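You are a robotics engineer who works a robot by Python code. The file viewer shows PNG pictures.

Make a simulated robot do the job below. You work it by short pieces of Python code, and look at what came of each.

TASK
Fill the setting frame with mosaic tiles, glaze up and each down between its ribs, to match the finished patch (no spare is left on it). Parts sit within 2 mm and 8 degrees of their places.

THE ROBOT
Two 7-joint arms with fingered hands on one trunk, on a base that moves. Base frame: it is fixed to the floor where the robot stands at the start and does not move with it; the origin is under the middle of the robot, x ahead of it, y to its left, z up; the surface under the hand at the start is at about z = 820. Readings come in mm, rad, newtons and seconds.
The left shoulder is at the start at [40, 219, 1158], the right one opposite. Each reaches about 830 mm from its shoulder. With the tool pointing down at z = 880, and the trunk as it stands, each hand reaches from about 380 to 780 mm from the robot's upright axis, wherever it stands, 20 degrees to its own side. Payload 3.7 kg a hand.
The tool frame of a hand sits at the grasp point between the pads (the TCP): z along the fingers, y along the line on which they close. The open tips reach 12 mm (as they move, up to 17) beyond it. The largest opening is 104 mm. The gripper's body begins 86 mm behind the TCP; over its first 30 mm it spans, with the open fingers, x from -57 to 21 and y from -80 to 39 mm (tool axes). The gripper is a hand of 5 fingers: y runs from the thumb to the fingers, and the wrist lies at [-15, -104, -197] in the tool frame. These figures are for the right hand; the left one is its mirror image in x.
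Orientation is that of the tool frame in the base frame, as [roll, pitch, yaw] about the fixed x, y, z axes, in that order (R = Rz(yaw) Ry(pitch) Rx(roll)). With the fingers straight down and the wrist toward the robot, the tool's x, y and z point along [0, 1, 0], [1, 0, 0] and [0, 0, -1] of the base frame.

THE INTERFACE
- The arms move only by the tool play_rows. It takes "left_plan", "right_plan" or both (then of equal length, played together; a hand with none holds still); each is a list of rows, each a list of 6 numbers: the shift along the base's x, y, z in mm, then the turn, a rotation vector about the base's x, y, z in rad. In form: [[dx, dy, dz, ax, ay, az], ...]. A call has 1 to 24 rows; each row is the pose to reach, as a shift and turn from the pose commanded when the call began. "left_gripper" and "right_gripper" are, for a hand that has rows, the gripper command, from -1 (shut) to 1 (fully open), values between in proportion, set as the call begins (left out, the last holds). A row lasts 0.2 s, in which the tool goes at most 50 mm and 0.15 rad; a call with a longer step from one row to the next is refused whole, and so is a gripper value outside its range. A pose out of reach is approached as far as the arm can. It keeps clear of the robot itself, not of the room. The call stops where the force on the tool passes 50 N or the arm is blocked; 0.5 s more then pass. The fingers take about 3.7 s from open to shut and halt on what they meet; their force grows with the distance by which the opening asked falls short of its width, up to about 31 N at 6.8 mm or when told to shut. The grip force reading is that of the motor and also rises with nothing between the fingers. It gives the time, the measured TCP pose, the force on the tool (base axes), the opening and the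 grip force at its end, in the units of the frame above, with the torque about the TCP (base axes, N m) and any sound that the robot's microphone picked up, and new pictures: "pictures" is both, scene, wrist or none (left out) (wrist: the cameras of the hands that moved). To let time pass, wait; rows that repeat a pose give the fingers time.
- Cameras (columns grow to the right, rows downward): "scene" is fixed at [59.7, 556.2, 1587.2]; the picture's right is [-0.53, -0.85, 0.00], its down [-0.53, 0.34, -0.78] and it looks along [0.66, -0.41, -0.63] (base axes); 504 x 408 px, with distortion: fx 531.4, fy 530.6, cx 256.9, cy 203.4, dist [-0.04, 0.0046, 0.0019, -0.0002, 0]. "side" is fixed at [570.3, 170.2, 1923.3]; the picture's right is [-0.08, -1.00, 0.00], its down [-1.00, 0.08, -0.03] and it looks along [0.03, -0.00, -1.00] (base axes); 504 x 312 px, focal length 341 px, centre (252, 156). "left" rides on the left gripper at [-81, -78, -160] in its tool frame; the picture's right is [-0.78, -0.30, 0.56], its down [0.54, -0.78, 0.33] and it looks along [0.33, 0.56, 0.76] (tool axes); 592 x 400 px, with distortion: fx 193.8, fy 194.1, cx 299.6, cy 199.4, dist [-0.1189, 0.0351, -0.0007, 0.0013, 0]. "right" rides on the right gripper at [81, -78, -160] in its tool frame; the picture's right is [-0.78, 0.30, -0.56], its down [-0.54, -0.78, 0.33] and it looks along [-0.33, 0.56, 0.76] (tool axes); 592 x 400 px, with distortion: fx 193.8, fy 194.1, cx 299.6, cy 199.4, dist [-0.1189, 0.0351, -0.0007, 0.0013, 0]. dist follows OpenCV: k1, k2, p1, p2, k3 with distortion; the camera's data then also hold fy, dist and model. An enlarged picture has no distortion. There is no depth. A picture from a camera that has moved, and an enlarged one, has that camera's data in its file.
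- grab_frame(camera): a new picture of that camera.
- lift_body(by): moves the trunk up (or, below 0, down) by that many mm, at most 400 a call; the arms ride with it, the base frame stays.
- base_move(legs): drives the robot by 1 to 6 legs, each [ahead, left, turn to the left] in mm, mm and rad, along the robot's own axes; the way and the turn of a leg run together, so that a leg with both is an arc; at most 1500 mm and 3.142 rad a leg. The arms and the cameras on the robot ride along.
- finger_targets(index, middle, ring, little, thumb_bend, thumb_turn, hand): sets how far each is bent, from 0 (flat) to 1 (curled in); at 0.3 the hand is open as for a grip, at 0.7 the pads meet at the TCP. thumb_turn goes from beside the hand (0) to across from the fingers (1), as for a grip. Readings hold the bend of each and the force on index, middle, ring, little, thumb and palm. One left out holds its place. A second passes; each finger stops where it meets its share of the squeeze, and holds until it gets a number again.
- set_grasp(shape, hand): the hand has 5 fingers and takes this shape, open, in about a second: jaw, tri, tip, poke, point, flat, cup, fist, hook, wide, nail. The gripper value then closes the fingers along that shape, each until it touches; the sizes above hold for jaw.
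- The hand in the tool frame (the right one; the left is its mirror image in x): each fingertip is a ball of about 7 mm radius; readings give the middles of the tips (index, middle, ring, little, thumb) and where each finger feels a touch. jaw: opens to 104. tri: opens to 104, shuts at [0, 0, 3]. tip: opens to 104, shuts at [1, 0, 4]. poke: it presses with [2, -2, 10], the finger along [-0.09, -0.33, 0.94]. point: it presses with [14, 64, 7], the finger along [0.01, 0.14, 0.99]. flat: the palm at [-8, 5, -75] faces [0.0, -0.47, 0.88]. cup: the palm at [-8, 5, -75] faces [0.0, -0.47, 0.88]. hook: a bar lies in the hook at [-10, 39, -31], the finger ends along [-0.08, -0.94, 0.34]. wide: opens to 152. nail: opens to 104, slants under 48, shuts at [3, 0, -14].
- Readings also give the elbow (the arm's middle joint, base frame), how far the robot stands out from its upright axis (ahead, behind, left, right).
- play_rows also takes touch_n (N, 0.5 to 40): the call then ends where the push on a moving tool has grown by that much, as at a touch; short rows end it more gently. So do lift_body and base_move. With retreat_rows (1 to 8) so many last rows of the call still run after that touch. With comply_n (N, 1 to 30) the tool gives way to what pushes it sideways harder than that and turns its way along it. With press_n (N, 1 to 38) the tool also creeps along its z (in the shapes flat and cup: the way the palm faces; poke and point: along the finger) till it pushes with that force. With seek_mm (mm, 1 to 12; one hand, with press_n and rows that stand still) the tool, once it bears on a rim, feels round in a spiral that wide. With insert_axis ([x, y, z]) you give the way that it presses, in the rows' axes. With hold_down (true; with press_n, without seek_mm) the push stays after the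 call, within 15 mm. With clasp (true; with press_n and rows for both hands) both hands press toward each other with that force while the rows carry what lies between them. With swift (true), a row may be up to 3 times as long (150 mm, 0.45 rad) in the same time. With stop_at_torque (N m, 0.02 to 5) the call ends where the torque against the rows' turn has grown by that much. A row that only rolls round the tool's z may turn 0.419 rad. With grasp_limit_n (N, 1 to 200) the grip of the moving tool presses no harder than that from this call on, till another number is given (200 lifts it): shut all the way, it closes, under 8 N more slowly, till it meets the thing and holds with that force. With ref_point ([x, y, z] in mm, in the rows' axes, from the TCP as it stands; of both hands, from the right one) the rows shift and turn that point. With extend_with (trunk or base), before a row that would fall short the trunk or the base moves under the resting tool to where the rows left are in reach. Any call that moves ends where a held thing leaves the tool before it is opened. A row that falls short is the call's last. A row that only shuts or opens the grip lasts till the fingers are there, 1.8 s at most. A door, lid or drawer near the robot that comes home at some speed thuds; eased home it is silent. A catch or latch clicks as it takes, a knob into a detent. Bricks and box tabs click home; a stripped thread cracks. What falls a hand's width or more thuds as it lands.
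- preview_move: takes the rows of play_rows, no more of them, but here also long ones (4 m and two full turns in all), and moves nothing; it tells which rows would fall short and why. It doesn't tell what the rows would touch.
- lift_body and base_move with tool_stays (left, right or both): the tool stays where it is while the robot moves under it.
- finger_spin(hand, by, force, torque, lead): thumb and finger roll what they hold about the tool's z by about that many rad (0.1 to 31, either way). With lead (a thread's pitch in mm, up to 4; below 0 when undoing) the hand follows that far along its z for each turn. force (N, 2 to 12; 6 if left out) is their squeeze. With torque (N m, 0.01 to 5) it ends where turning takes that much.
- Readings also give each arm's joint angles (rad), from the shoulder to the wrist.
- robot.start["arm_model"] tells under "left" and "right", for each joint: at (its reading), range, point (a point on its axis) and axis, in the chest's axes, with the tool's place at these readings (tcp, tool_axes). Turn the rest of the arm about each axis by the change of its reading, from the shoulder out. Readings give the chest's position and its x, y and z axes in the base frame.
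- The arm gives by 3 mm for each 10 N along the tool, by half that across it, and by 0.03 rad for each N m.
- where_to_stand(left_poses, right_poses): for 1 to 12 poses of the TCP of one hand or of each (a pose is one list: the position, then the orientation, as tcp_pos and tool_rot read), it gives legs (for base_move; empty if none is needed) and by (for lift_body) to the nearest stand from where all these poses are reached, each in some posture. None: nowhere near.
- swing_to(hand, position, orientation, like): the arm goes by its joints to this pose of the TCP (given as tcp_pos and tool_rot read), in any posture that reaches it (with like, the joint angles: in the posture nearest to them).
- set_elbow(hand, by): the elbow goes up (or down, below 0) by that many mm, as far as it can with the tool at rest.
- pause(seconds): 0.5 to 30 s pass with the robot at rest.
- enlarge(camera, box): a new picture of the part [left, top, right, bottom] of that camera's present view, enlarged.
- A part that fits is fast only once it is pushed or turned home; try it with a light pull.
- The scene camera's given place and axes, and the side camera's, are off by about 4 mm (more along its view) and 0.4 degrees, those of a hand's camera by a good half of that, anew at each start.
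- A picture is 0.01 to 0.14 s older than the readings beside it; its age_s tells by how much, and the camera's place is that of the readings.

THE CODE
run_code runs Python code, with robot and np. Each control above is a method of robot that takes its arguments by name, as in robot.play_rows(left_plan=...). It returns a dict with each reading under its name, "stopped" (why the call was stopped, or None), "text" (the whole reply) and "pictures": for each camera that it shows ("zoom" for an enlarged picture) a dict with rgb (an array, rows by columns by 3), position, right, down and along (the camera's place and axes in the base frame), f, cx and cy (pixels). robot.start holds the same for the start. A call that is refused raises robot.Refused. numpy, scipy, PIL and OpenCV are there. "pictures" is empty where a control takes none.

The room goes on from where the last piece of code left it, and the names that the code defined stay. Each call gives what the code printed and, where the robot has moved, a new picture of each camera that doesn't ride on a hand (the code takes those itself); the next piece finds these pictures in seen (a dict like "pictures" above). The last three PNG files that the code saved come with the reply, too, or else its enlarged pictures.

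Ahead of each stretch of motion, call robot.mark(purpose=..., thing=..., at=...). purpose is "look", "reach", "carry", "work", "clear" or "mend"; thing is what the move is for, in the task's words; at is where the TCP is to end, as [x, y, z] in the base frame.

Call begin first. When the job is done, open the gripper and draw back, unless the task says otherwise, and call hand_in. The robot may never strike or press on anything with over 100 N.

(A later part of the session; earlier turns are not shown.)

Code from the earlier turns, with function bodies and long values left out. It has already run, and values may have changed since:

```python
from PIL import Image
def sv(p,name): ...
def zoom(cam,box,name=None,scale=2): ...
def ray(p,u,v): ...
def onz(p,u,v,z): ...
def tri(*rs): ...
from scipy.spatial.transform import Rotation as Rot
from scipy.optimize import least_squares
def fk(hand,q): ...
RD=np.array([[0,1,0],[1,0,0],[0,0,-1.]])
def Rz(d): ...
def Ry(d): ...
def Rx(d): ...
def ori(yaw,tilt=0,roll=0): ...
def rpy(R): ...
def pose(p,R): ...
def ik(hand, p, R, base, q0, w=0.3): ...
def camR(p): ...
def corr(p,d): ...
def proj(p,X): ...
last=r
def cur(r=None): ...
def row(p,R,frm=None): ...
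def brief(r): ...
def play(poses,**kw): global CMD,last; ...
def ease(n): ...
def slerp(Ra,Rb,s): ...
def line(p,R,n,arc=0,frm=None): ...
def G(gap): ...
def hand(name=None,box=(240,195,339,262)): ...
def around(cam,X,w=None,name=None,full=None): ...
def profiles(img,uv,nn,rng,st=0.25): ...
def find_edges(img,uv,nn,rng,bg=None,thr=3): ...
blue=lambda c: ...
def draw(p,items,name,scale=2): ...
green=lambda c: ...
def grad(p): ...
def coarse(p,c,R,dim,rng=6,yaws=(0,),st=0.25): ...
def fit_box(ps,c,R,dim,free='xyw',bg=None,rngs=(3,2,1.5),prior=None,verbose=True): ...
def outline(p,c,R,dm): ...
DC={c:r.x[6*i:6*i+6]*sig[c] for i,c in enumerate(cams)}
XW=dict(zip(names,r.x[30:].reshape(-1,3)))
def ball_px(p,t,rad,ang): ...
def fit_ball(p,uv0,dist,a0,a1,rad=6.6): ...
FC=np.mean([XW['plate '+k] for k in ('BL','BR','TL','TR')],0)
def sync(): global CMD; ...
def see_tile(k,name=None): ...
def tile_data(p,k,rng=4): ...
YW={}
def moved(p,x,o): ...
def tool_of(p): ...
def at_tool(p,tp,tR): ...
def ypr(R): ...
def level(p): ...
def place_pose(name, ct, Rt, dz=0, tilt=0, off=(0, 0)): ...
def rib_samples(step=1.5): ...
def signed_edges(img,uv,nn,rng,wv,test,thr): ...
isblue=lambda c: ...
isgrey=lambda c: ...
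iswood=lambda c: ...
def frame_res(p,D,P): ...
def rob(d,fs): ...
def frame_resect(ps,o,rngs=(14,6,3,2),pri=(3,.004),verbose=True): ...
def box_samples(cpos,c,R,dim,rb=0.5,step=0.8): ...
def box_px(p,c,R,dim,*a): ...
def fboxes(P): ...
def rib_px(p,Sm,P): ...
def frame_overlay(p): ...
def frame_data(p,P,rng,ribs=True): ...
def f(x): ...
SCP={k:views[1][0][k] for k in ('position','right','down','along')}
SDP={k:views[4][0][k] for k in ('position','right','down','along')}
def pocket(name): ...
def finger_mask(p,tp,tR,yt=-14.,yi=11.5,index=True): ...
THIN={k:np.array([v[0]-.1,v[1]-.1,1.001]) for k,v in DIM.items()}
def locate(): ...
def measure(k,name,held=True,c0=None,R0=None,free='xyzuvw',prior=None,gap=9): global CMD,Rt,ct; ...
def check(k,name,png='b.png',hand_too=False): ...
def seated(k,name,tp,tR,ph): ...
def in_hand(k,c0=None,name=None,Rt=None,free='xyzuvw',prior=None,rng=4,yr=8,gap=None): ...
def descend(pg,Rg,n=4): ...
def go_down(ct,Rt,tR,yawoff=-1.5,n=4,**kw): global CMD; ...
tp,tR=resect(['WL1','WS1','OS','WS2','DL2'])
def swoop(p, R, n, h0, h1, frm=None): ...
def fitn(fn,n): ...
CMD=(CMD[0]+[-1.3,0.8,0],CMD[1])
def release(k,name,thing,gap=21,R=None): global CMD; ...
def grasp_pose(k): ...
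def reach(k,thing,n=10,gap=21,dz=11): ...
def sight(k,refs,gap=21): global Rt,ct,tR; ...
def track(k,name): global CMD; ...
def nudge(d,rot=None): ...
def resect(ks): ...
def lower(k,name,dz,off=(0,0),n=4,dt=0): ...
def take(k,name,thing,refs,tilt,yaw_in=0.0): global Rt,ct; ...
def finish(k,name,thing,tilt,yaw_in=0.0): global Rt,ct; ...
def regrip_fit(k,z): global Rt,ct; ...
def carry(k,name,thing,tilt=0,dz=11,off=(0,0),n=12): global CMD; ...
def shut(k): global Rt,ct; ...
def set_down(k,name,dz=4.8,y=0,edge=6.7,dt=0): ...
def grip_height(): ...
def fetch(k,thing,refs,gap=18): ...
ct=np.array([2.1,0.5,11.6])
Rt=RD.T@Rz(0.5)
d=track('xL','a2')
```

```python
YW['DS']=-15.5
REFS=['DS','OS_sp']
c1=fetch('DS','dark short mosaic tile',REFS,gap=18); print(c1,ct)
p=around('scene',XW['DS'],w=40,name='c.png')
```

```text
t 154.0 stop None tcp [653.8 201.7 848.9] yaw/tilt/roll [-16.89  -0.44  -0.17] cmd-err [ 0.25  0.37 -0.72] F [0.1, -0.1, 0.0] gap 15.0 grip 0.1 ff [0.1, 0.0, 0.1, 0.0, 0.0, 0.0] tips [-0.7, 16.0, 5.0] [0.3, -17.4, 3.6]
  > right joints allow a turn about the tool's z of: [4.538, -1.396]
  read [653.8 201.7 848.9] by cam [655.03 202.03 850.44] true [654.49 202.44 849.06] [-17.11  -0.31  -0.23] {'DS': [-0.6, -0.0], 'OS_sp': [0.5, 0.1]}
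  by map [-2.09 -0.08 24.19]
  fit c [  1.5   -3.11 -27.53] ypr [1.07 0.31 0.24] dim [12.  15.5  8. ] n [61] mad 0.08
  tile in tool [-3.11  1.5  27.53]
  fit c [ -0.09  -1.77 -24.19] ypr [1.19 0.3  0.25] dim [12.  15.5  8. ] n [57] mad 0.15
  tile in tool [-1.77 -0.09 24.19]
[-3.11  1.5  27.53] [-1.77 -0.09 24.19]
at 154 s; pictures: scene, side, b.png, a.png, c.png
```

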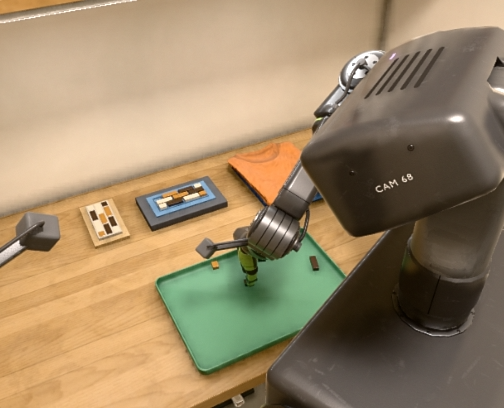

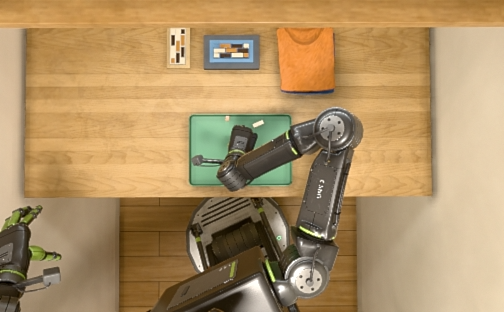

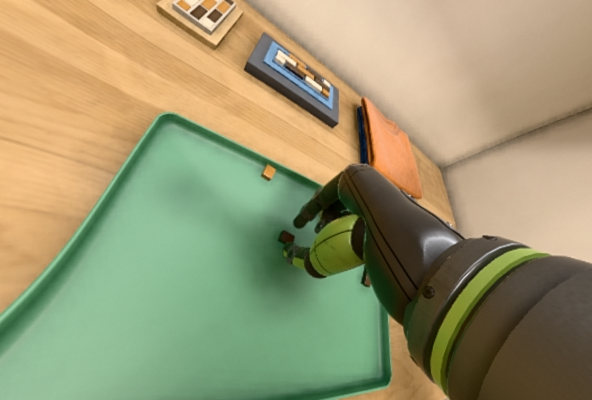

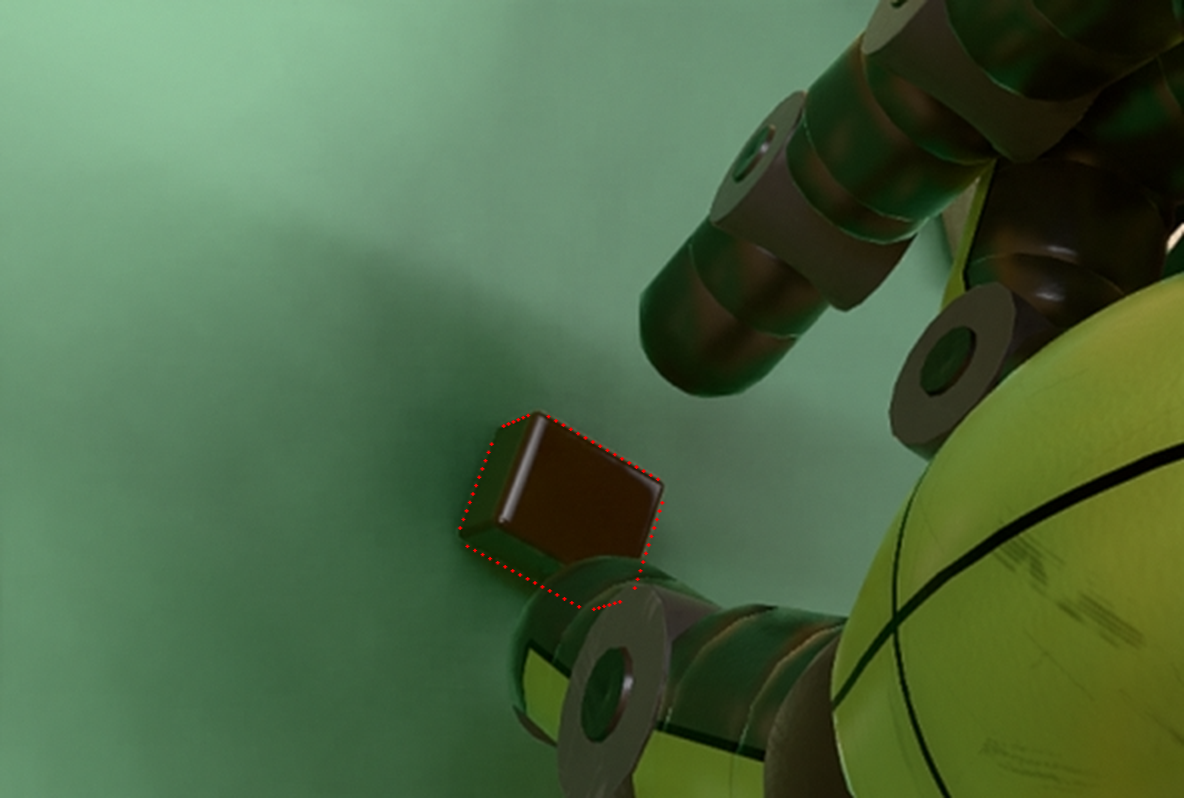

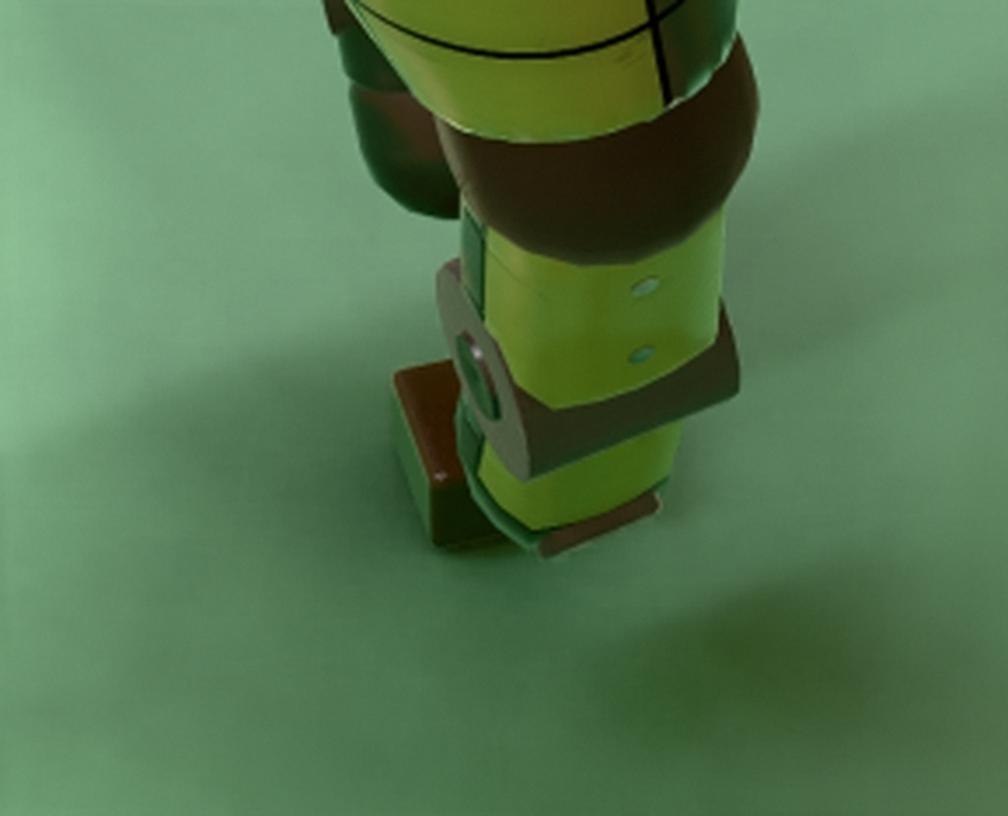

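```python
ct=ct+np.array([-.47,.46,1])*0.2
go_down(ct,Rt,tR,n=3)
c1=sight('DS',REFS); print(c1,ct)
```

```text
t 155.0 stop None tcp [654.6 199.5 837.6] yaw/tilt/roll [-17.29  -0.38   0.23] cmd-err [ 1.22 -0.59  1.38] F [-0.3, -0.3, 0.6] gap 15.0 grip 0.1 ff [0.0, 0.1, 0.0, 0.0, 0.0, 0.0] tips [-0.7, 16.0, 5.0] [0.3, -17.4, 3.6]
  > right joints allow a turn about the tool's z of: [4.538, -1.396]
  read [654.6 199.5 837.6] by cam [654.81 200.18 838.15] true [653.79 200.42 836.16] [-17.54  -0.38   0.18] {'DS': [-0.9, 0.0], 'OS_sp': [0.8, 0.1]}
  by map [-0.08  0.05 11.28]
  fit c [  2.17  -1.53 -15.28] ypr [ 1.24  0.38 -0.16] dim [12.  15.5  8. ] n [77] mad 0.12
  tile in tool [-1.53  2.17 15.28]
  fit c [  0.12   0.15 -11.28] ypr [ 1.21  0.38 -0.16] dim [12.  15.5  8. ] n [77] mad 0.11
  tile in tool [ 0.15  0.12 11.28]
[-1.53  2.17 15.28] [ 0.15  0.12 11.28]
at 155 s; pictures: scene, side, b.png, a.png
```

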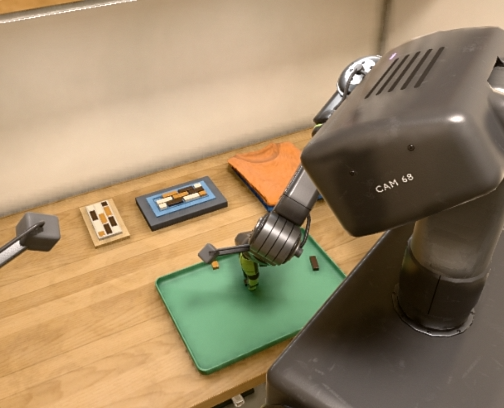

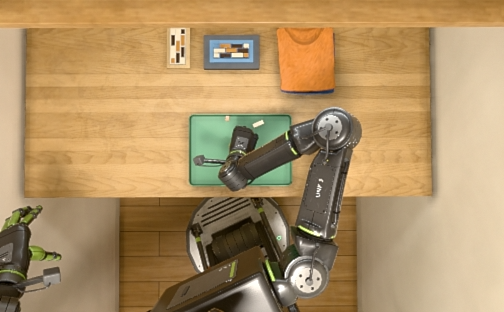

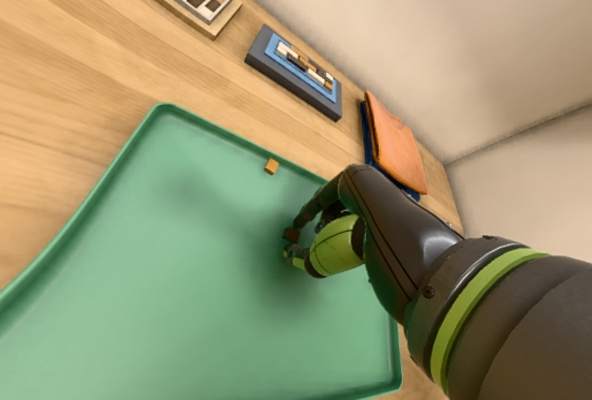

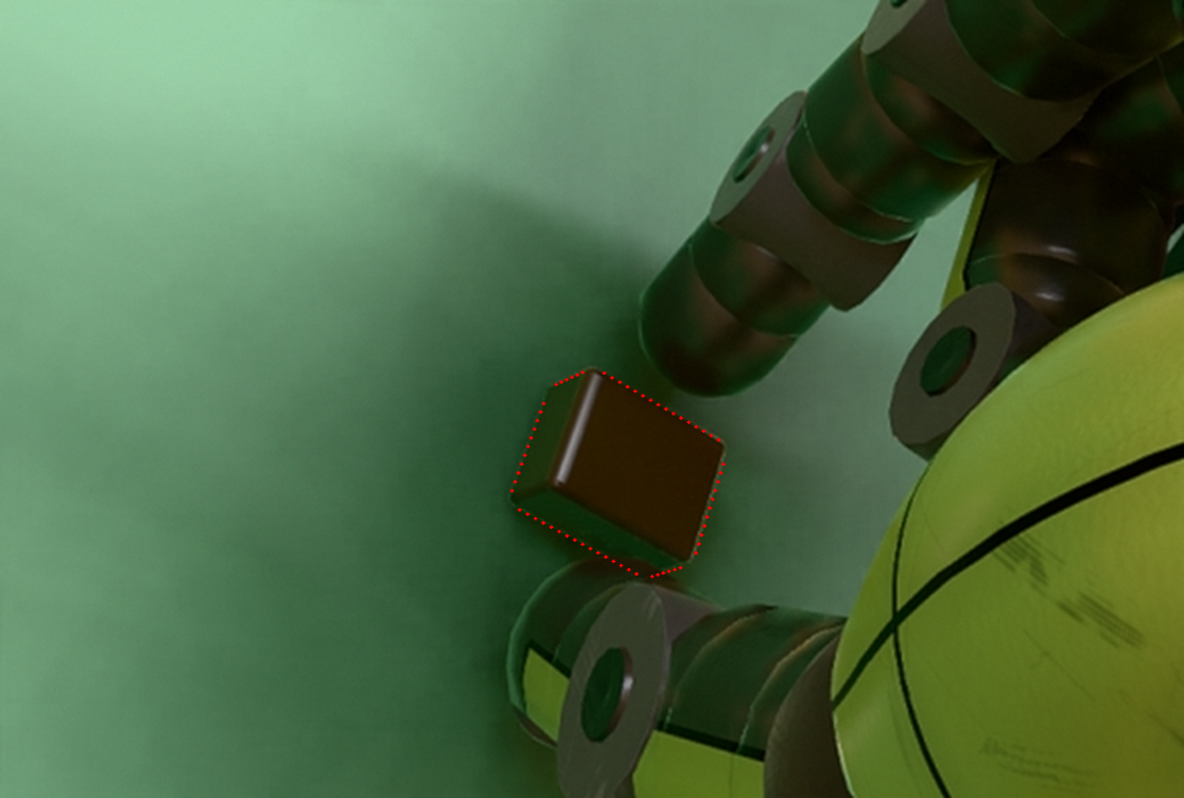

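```python
full=robot.grab_frame(camera='right')['pictures']['right']
pf_=corr(full,DC['right']); tp,tR_=tool_of(pf_)
v=corr(around('right',FC,w=110,full=full),DC['right'])
x=frame_resect([v],tp); vm=moved(v,x,tp)
Xs=np.array([XW[k] for k in ('plate BL','plate BR','plate TL','plate TR')])
draw(vm,[(np.concatenate([np.linspace(Xs[i],Xs[j],20) for i,j in ((0,1),(1,3),(3,2),(2,0))]),(255,0,0))],'a.png') if False else None
im=Image.fromarray(v['rgb']).resize((v['rgb'].shape[1]*2,v['rgb'].shape[0]*2),Image.LANCZOS)
from PIL import ImageDraw
dr=ImageDraw.Draw(im)
for X in Xs:
    u_,v_=proj(vm,X)[0]; dr.ellipse([2*u_-2,2*v_-2,2*u_+2,2*v_+2],fill=(255,0,0))
im.save('a.png')
O=[(v,X,proj(vm,X)[0],'pl') for X in Xs]
for k in ('DS','OS_sp'):
    p=corr(around('right',XW[k],full=full),DC['right']); top,yw=tile_data(p,k); O.append((p,XW[k],proj(p,top)[0],k))
for sel in (O,[o for o in O if o[3]!='DS'],[o for o in O if o[3]!='OS_sp']):
    r=least_squares(lambda x:np.r_[np.concatenate([rob(proj(moved(p,x,tp),X)[0]-uv,2.0) for p,X,uv,k in sel]),x[:3]/1.5,x[3:]/.002],np.zeros(6),x_scale=[1,1,1,.005,.005,.005])
    print(tp+r.x[:3],np.degrees(r.x[3:]),[(k,(proj(moved(p,r.x,tp),X)[0]-uv).round(1).tolist()) for p,X,uv,k in sel])
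```

```text
  frame resect [-2.49  1.28 -0.32] [-0.06 -0.08 -0.08] [[59, 139, 86]] mad 0.1
[653.34 200.92 837.11] [-0.01 -0.12 -0.03] [('pl', [-0.7, -0.4]), ('pl', [0.7, 0.4]), ('pl', [-0.3, -0.3]), ('pl', [0.7, 0.2]), ('DS', [-1.2, -0.8]), ('OS_sp', [1.0, 1.8])]
[652.54 200.92 837.96] [-0.01 -0.03  0.01] [('pl', [-0.4, -0.1]), ('pl', [0.0, 0.1]), ('pl', [0.1, -0.1]), ('pl', [0.4, 0.1]), ('OS_sp', [-0.0, 0.2])]
[653.31 201.32 837.47] [-0.02 -0.06 -0.09] [('pl', [-0.4, 0.1]), ('pl', [0.7, 0.6]), ('pl', [-0.2, -0.3]), ('pl', [0.7, 0.2]), ('DS', [-0.4, -0.2])]
at 155 s; pictures: a.png
```

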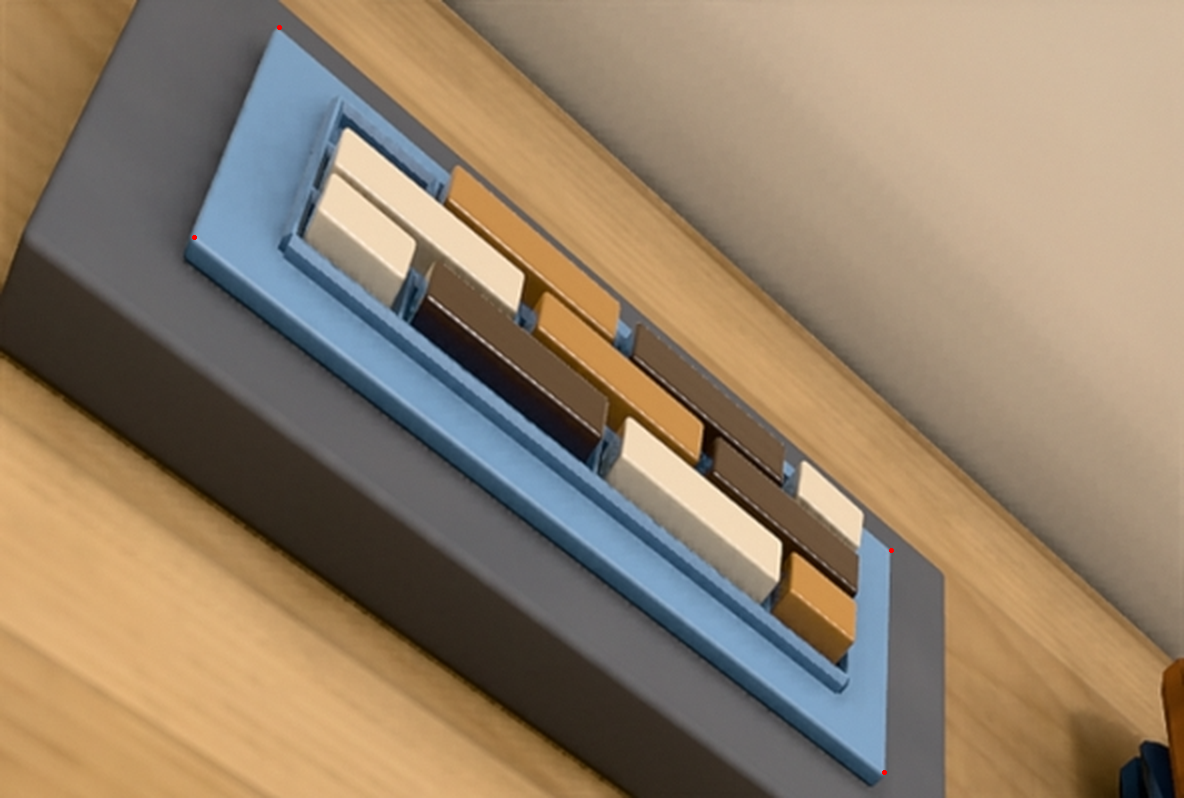

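```python
def resect2(ks):
    full=robot.grab_frame(camera='right')['pictures']['right']
    pf_=corr(full,DC['right']); tp,tR_=tool_of(pf_)
    v=corr(around('right',FC,w=110,full=full),DC['right']); vm=moved(v,frame_resect([v],tp),tp)
    O=[(v,X,proj(vm,X)[0],'pl') for X in Xs]
    for k in ks:
        p=corr(around('right',XW[k],full=full),DC['right']); top,yw=tile_data(p,k); O.append((p,XW[k],proj(p,top)[0],k))
    r=least_squares(lambda x:np.r_[np.concatenate([rob(proj(moved(p,x,tp),X)[0]-uv,2.0) for p,X,uv,k in O]),x[:3]/1.5,x[3:]/.002],np.zeros(6),x_scale=[1,1,1,.005,.005,.005])
    return tp+r.x[:3]
p0,Ra=CMD
r=play([(p0-[0,0,1.0],Ra)]*6,right_gripper=-1,grasp_limit_n=3)
t_=resect2(['OS_sp']); z=12.45+(t_[2]-837.96); print(t_,'z',z)
ct,Rt=in_hand('xS',[0,-1.0,z],name='c.png',Rt=Rt,free='xyw',gap=9,rng=2.5,yr=5)
print('grip height',grip_height())
```

```text
t 156.9 stop None tcp [653.3 198.3 838.2] yaw/tilt/roll [-17.29  -0.38   0.23] cmd-err [-0.08 -1.79  2.98] F [0.5, 0.6, 2.2] gap 4.5 grip 2.7 ff [4.0, 0.0, 0.1, 0.1, 4.9, 0.0] tips [1.3, 9.4, 3.3] [0.5, -13.0, 5.0]
  > right_mean force: [-0.29, 0.0, 0.85]
  > right_touch: [[1.2, 4.7, 4.3], -, -, -, [0.0, -6.3, 4.8]]
  > right joints allow a turn about the tool's z of: [4.538, -1.396]
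  frame resect [-2.45  0.04  0.48] [-0.14 -0.11 -0.13] [[59, 138, 86]] mad 0.13
[652.9  200.36 837.67] z 12.157644034602821
  fit c [ -1.19   0.25 -12.16] ypr [ 1.91  0.38 -0.16] dim [12.  15.5  8. ] n [41] mad 0.12
  tile in tool [ 0.25 -1.19 12.16]
grip height 0.3999999999999999
at 157 s; pictures: scene, side, c.png
```

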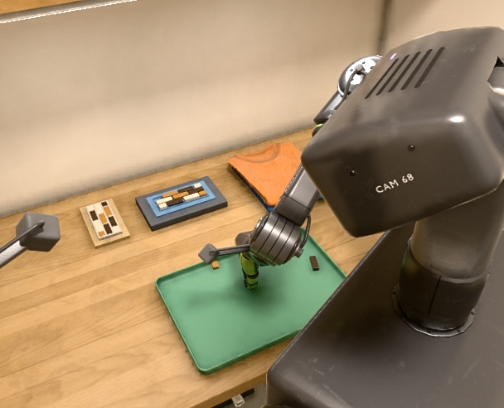

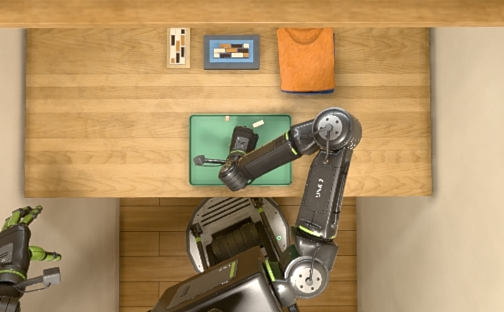

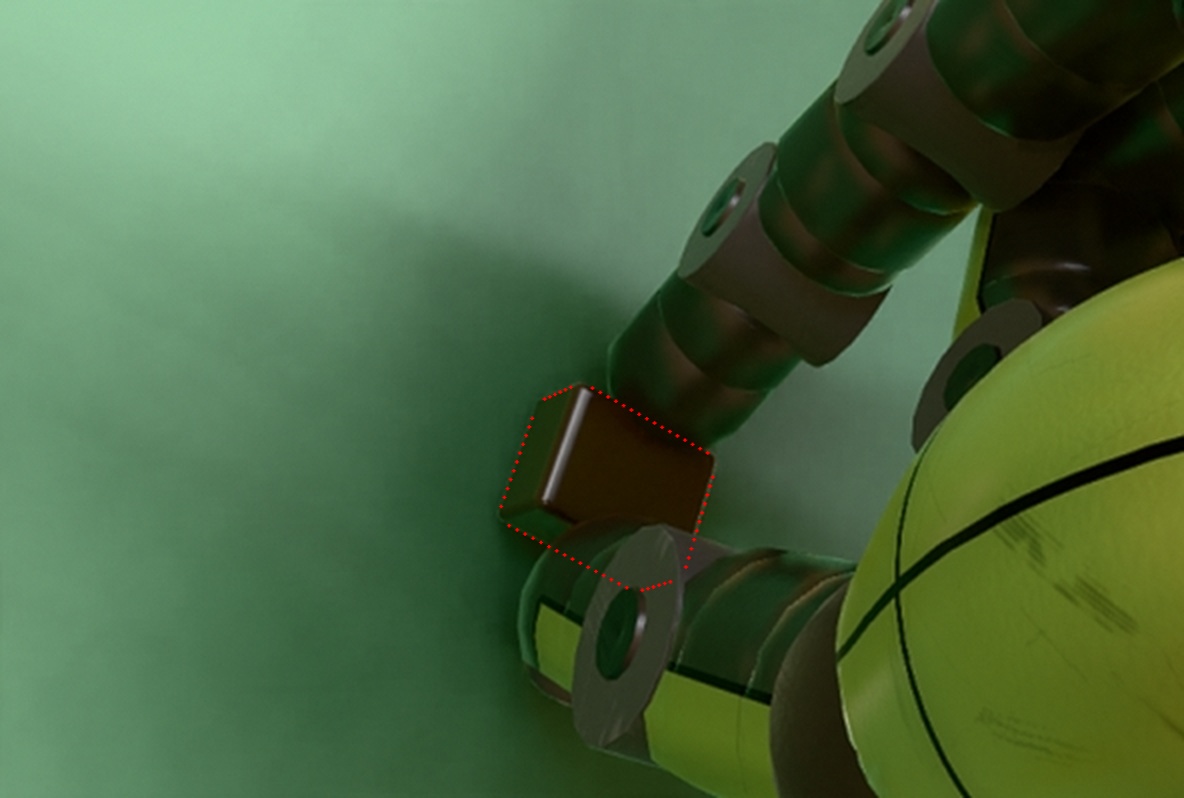

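```python
ct=np.array([0.4,-1.35,11.6]); Rt=RD.T@Rz(2.0)
ph_,Rh_=place_pose('a1',ct,Rt,13.5,15,(1.0,0)); pl_,Rl_=place_pose('a1',ct,Rt,4,15,(1.9,0))
pv=robot.preview_move(right_plan=[row(p,R,CMD) for p,R in fitn(lambda n:swoop(ph_,Rh_,n,36,12),12)]+[row(pl_,Rl_,CMD)])
print(pv['text'])
if 'every row' in pv['text']:
    carry('DS','a1','dark short mosaic tile',tilt=15,dz=13.5,off=(1.0,0),n=12)
```

```text
every row is in reach
right fingertips at the last pose, as now bent (base frame): [[974.0, 248.0, 852.0], [975.0, 238.0, 911.0], [972.0, 222.0, 919.0], [971.0, 210.0, 924.0], [951.0, 249.0, 858.0]]
t 158.2 stop stopped in row 5 (right hand): the held thing left the tool; the commanded pose is now the measured one tcp [721.2 209.3 873.7] yaw/tilt/roll [-14.8    3.07  -0.52] cmd-err [0. 0. 0.] F [-0.3, 0.1, 0.3] gap 0.0 grip 2.3 ff [0.1, 0.1, 0.0, 0.0, 0.1, 0.0] tips [0.9, 4.9, 4.4] [0.7, -7.6, 3.7]
  > right joints allow a turn about the tool's z of: [4.712, -1.222]
  > stopped in row 5 (right hand): the held thing left the tool; the commanded pose is now the measured one
at 158 s; pictures: scene, side
```

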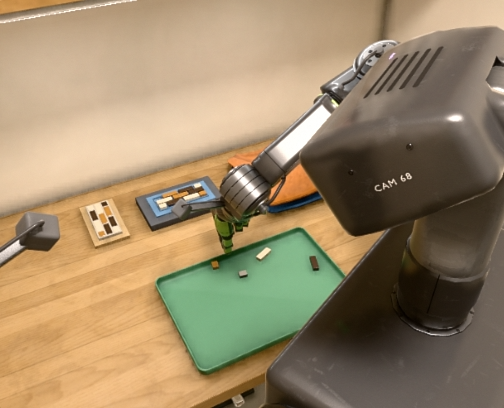

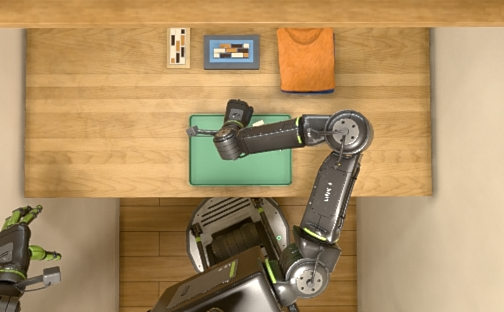

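```python
print(last['text'])
p=zoom('scene',[228,262,258,286],'a.png')
full=robot.grab_frame(camera='right')['pictures']['right']; sv(full,'b.png')
```

```text
time: 158.2
left_tcp_pos: [454.3, 646.4, 1141.9]
left_tool_rot: [-3.141, 0.002, 1.929]
left_contact_force: [0.8, 0.1, 0.8]
left_ft_torque: [0.0, -0.01, -0.01]
left_finger_gap: 103.3
left_grip_force: 0.0
left_shape: jaw
left_bend: [0.3, 0.3, 0.3, 0.3, 0.3, 0.97]
left_finger forces: [0.0, 0.0, 0.1, 0.1, 0.0, 0.0]
left_fingertips: [[-5.7, 57.8, 3.8], [11.2, 58.4, 3.5], [28.3, 60.2, 0.0], [42.8, 56.4, -19.2], [-0.3, -59.2, 2.3]]
left_joint angles: [0.01, 1.997, 0.569, 2.281, 1.765, -1.269, 0.927]
left_elbow: [94.2, 751.9, 1296.7]
right_tcp_pos: [721.2, 209.3, 873.7]
right_tool_rot: [-3.088, 0.009, 1.313]
right_contact_force: [-0.3, 0.1, 0.3]
right_ft_torque: [0.01, -0.01, 0.0]
right_finger_gap: 0.0
right_grip_force: 2.3
right_shape: tip
right_bend: [0.68, 0.93, 0.95, 0.96, 0.7, 1.0]
right_finger forces: [0.1, 0.1, 0.0, 0.0, 0.1, 0.0]
right_fingertips: [[0.9, 4.9, 4.4], [-9.0, -4.5, -46.8], [-24.6, -7.3, -56.1], [-36.1, -7.9, -62.1], [0.7, -7.6, 3.7]]
right_joint angles: [1.829, 0.773, -2.171, 2.087, -2.183, 1.367, -1.07]
right_elbow: [621.7, -43.4, 1205.9]
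right joints allow a turn about the tool's z of: [4.712, -1.222]
trunk travel left (down, up): [-392.0, 79.0]
robot x, y, heading: [213.6, 261.9, 0.358]
stands out: [505.0, 349.0, 581.0, 503.0]
chest position: [216.0, 263.0, 1155.1]
chest axes: [[0.9372, 0.3488, -0.0016], [-0.3488, 0.9372, -0.0004], [0.0014, 0.001, 1.0]]
stopped in row 5 (right hand): the held thing left the tool; the commanded pose is now the measured one
at 158 s; pictures: a.png, b.png
```

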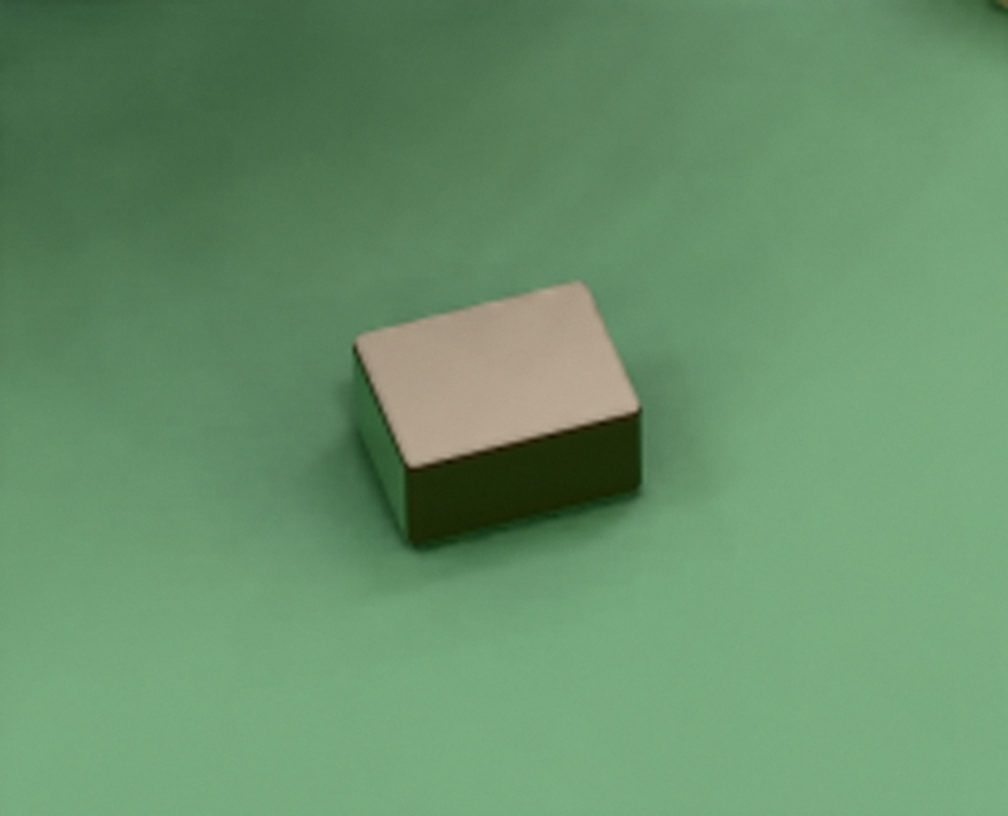

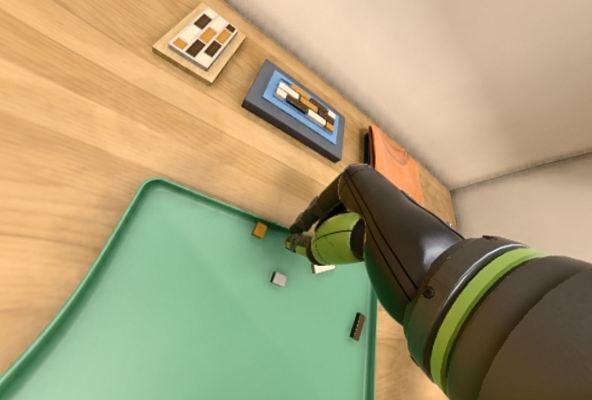

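```python
def resect3(ks,plate=True):
    full=robot.grab_frame(camera='right')['pictures']['right']
    pf_=corr(full,DC['right']); tp,tR_=tool_of(pf_); O=[]
    if plate:
        v=corr(around('right',FC,w=130,full=full),DC['right']); vm=moved(v,frame_resect([v],tp),tp)
        O=[(v,X,proj(vm,X)[0],'pl') for X in Xs]
    for k in ks:
        p=corr(around('right',XW[k],full=full),DC['right']); top,yw=tile_data(p,k); O.append((p,XW[k],proj(p,top)[0],k))
    r=least_squares(lambda x:np.r_[np.concatenate([rob(proj(moved(p,x,tp),X)[0]-uv,2.0) for p,X,uv,k in O]),x[:3]/1.5,x[3:]/.002],np.zeros(6),x_scale=[1,1,1,.005,.005,.005])
    print('  read',cur()[0],'cam',tp,'true',tp+r.x[:3],[(k,(proj(moved(p,r.x,tp),X)[0]-uv).round(1).tolist()) for p,X,uv,k in O])
    return r.x,tp,full
x,tp,full=resect3(['OS_sp','DL1'])
ps=dict(zoom('scene',[228,262,258,286]),**SCP)
u,v=498/2,374/2
d=ps['along']+ps['right']*(u-ps['cx'])/ps['f']+ps['down']*(v-ps['cy'])/ps['f']; X=ps['position']+d*(830-ps['position'][2])/d[2]; print(X)
c,R_=coarse(ps,X-[0,0,.5],Rz(-12),THIN['S'],3,yaws=np.arange(-8,9,1)); cs,Rs,_,_=fit_box([ps],c,R_,THIN['S'],'xyw')
draw(ps,[(outline(ps,cs,Rs,THIN['S']),(255,0,0))],'a.png')
ph=moved(corr(around('right',X,full=full),DC['right']),x,tp)
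c,R_=coarse(ph,cs,Rs,THIN['S'],3); ch,Rh,_,_=fit_box([ph],c,R_,THIN['S'],'xyw')
draw(ph,[(outline(ph,ch,Rh,THIN['S']),(255,0,0))],'b.png')
# scene check on a known tile
p=dict(around('scene',XW['DL1'],w=30),**SCP); print(tile_data(p,'DL1'),XW['DL1'])
yw=Rot.from_matrix(Rh).as_euler('ZYX',degrees=True)[0]
for a,b,y2 in ((35,-48,yw),(35,-48,yw-30),(35,-48,yw+30),(-35,48,yw),(-40,45,yw)):
    P=[(ch+[0,0,25],ori(yw,0,a)),(ch+[0,0,6],ori(yw,0,a))]+[(ch+[0,0,20],slerp(ori(yw,0,a),ori(y2,0,b),s)) for s in np.linspace(0,1,9)]+[(ch+[0,0,6],ori(y2,0,b))]
    pv=robot.preview_move(right_plan=[row(p,R,CMD) for p,R in P]); print(a,b,y2,pv['text'], [k for k in pv])
```

```text
frame resect [-2.    0.57 -0.78] [-0.15  0.1   0.01] [[104, 158, 91]] mad 0.08
  read [721.2 209.3 873.7] cam [722.93 209.89 873.85] true [721.13 209.98 872.92] [('pl', [-0.6, 0.0]), ('pl', [0.0, 0.1]), ('pl', [-0.3, 0.2]), ('pl', [0.2, 0.1]), ('OS_sp', [0.3, -0.0]), ('DL1', [0.1, 0.0])]
[675.95 199.41 830.  ]
  fit c [676.58 199.11 829.5 ] ypr [-13.54   0.     0.  ] dim [11.9 15.4  1. ] n [76] mad 0.32
  fit c [676.63 199.1  829.5 ] ypr [-13.25   0.     0.  ] dim [11.9 15.4  1. ] n [76] mad 0.22
(array([626.34,  65.32, 830.01]), np.float64(65.60827508070697)) [626.6   65.18 830.01]
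35 -48 -13.251556411834713 right hand would fall short: row 1, 2, 3, 4 (row 1: joint 5 at its end (1 is at the shoulder); short by 9.0 mm and 0.105 rad; another posture of the arm reaches the last pose; with extend_with the robot looks for a place from which the rows are in reach)
right fingertips at the last pose, as now bent (base frame): [[681.0, 195.0, 831.0], [679.0, 228.0, 874.0], [675.0, 225.0, 891.0], [674.0, 222.0, 904.0], [669.0, 198.0, 833.0]] ['stopped', 'text', 'right hand would fall short', 'right fingertips at the last pose, as now bent (base frame)', 'pictures']
35 -48 -43.25155641183471 right hand would fall short: row 1, 2, 3 (row 1: joint 5 at its end (1 is at the shoulder); short by 9.0 mm and 0.105 rad; another posture of the arm reaches the last pose; with extend_with the robot looks for a place from which the rows are in reach)
right fingertips at the last pose, as now bent (base frame): [[678.0, 194.0, 831.0], [693.0, 223.0, 874.0], [688.0, 222.0, 891.0], [686.0, 221.0, 904.0], [669.0, 202.0, 833.0]] ['stopped', 'text', 'right hand would fall short', 'right fingertips at the last pose, as now bent (base frame)', 'pictures']
35 -48 16.748443588165287 right hand would fall short: row 1, 2, 3, 4 (row 1: joint 5 at its end (1 is at the shoulder); short by 9.0 mm and 0.105 rad; another posture of the arm reaches the last pose; with extend_with the robot looks for a place from which the rows are in reach)
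right fingertips at the last pose, as now bent (base frame): [[682.0, 198.0, 831.0], [664.0, 226.0, 874.0], [663.0, 221.0, 891.0], [663.0, 218.0, 904.0], [671.0, 194.0, 833.0]] ['stopped', 'text', 'right hand would fall short', 'right fingertips at the last pose, as now bent (base frame)', 'pictures']
-35 48 -13.251556411834713 right hand would fall short: row 10, 11, 12 (row 10: joint 5 at its end (1 is at the shoulder); short by 1.0 mm and 0.192 rad; another posture of the arm reaches the last pose; with extend_with the robot looks for a place from which the rows are in reach)
right fingertips at the last pose, as now bent (base frame): [[682.0, 202.0, 833.0], [663.0, 160.0, 860.0], [656.0, 144.0, 854.0], [653.0, 133.0, 850.0], [670.0, 204.0, 833.0]] ['stopped', 'text', 'right hand would fall short', 'right fingertips at the last pose, as now bent (base frame)', 'pictures']
-40 45 -13.251556411834713 right hand would fall short: row 10, 11, 12 (row 10: joint 5 at its end (1 is at the shoulder); short by 1.0 mm and 0.14 rad; another posture of the arm reaches the last pose; with extend_with the robot looks for a place from which the rows are in reach)
right fingertips at the last pose, as now bent (base frame): [[682.0, 202.0, 833.0], [664.0, 162.0, 862.0], [657.0, 145.0, 857.0], [653.0, 134.0, 854.0], [670.0, 204.0, 833.0]] ['stopped', 'text', 'right hand would fall short', 'right fingertips at the last pose, as now bent (base frame)', 'pictures']
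at 158 s; pictures: scene, side, a.png, b.png
```

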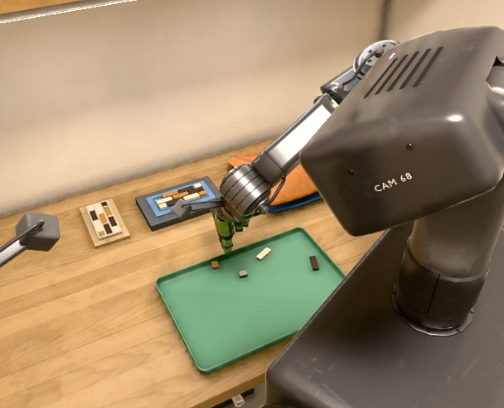

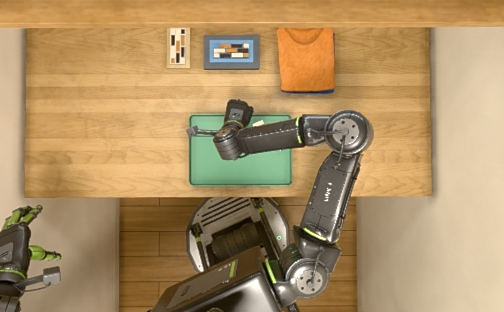

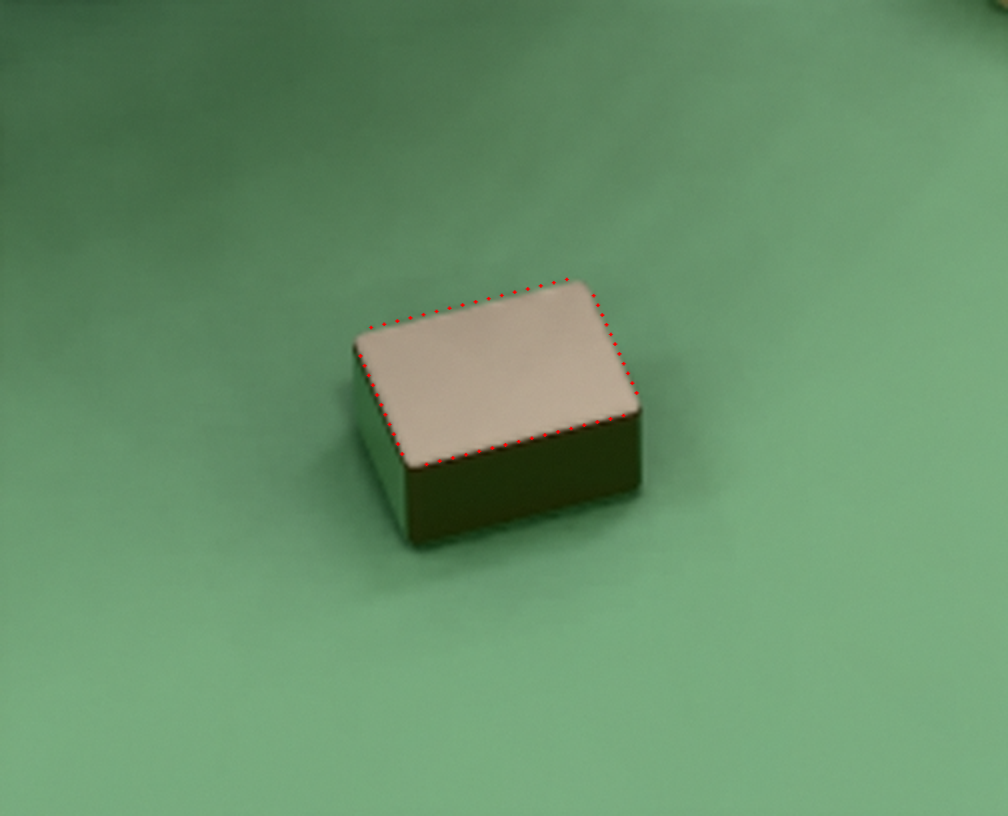

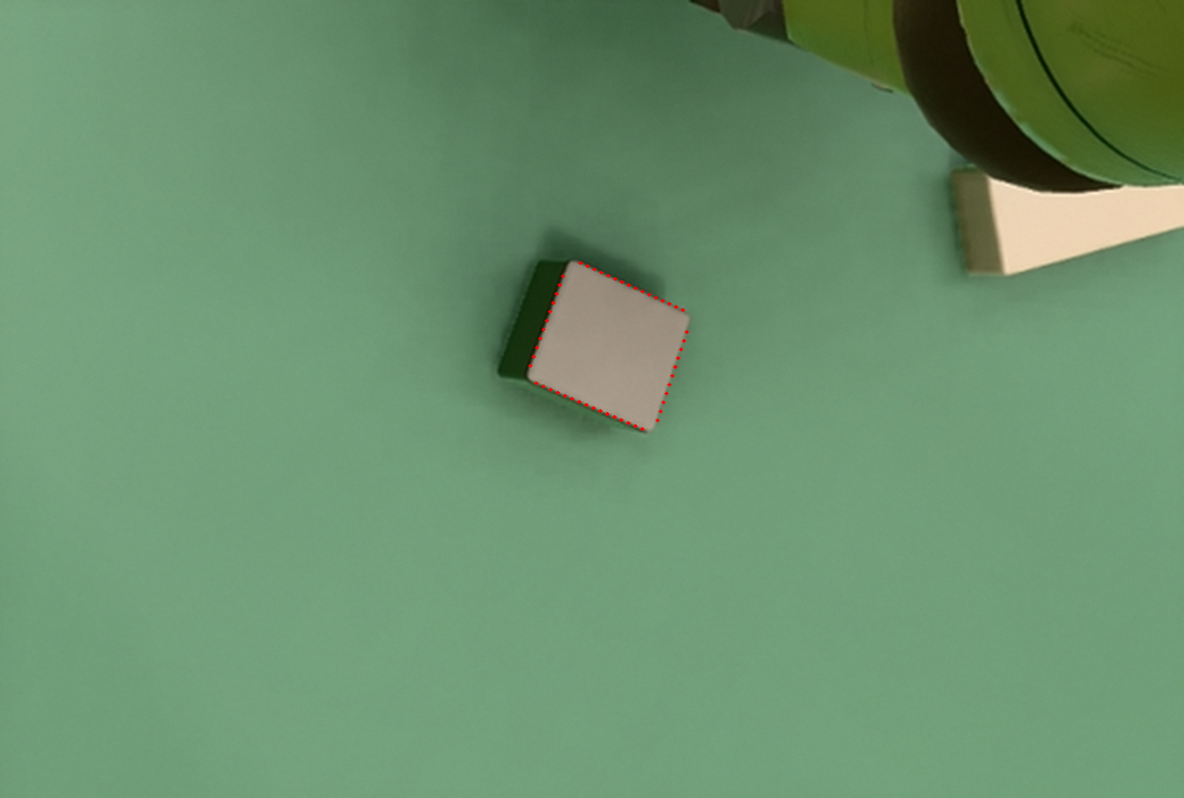

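```python
XW['DS']=np.array([676.6,199.1,830.0]); YW['DS']=-13.3
tp_=tp+x[:3]; tR_=Rot.from_rotvec(x[3:]).as_matrix()@tool_of(corr(full,DC['right']))[1]
cc=np.array([81,-78,-160.]); ax=np.array([[-0.78,0.30,-0.56],[-0.54,-0.78,0.33],[-0.33,0.56,0.76]])
box=np.array([cc+ax[0]*a+ax[1]*b+ax[2]*c for a in(-21,21) for b in(-21,21) for c in(0,-25)])
for cam,P_,nm in(('scene',SCP,'a.png'),('side',SDP,'b.png')):
    p=dict(around(cam,tp_+tR_@[40,-40,-100],w=150 if cam=='scene' else 110),**P_)
    draw(p,[(proj(p,tp_+box@tR_.T),(255,0,0)),(proj(p,tp_+np.array([[0,0,0],cc])@tR_.T),(255,255,0))],nm)
ch=XW['DS']; yw=YW['DS']
def pvw(P):
    pv=robot.preview_move(right_plan=[row(p,R,CMD) for p,R in P]); return pv['text'].split('\n')[0][:150]
for a in (25,28,30,33):
    print(a,pvw([(ch+[0,0,25],ori(yw,0,a)),(ch+[0,0,6],ori(yw,0,a))]))
for b,y2 in ((-52,yw),(-56,yw),(-52,yw-20)):
    print(b,y2,pvw([(ch+[0,0,20],slerp(ori(yw,0,25),ori(y2,0,b),s)) for s in np.linspace(0,1,9)]+[(ch+[0,0,4],ori(y2,0,b))]))
for b,y2 in ((46,yw-30),(46,yw-50),(46,yw+30)):
    print(b,y2,pvw([(ch+[0,0,20],slerp(ori(yw,0,-35),ori(y2,0,b),s)) for s in np.linspace(0,1,9)]+[(ch+[0,0,4],ori(y2,0,b))]))
```

```text
25 every row is in reach
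28 right hand would fall short: row 2 (row 2: joint 5 at its end (1 is at the shoulder); short by 20.0 mm and 0.017 rad; another posture of the arm reach
30 right hand would fall short: row 1, 2 (row 1: joint 5 at its end (1 is at the shoulder); short by 4.0 mm and 0.035 rad; another posture of the arm rea
33 right hand would fall short: row 1, 2 (row 1: joint 5 at its end (1 is at the shoulder); short by 7.0 mm and 0.087 rad; another posture of the arm rea
-52 -13.3 every row is in reach
-56 -13.3 every row is in reach
-52 -33.3 every row is in reach
46 -43.3 right hand would fall short: row 9, 10 (row 9: joint 3, 5 at its end (1 is at the shoulder); short by 2.0 mm and 0.122 rad; another posture of the arm
46 -63.3 every row is in reach
46 16.7 every row is in reach
at 158 s; pictures: scene, side, a.png, b.png
```

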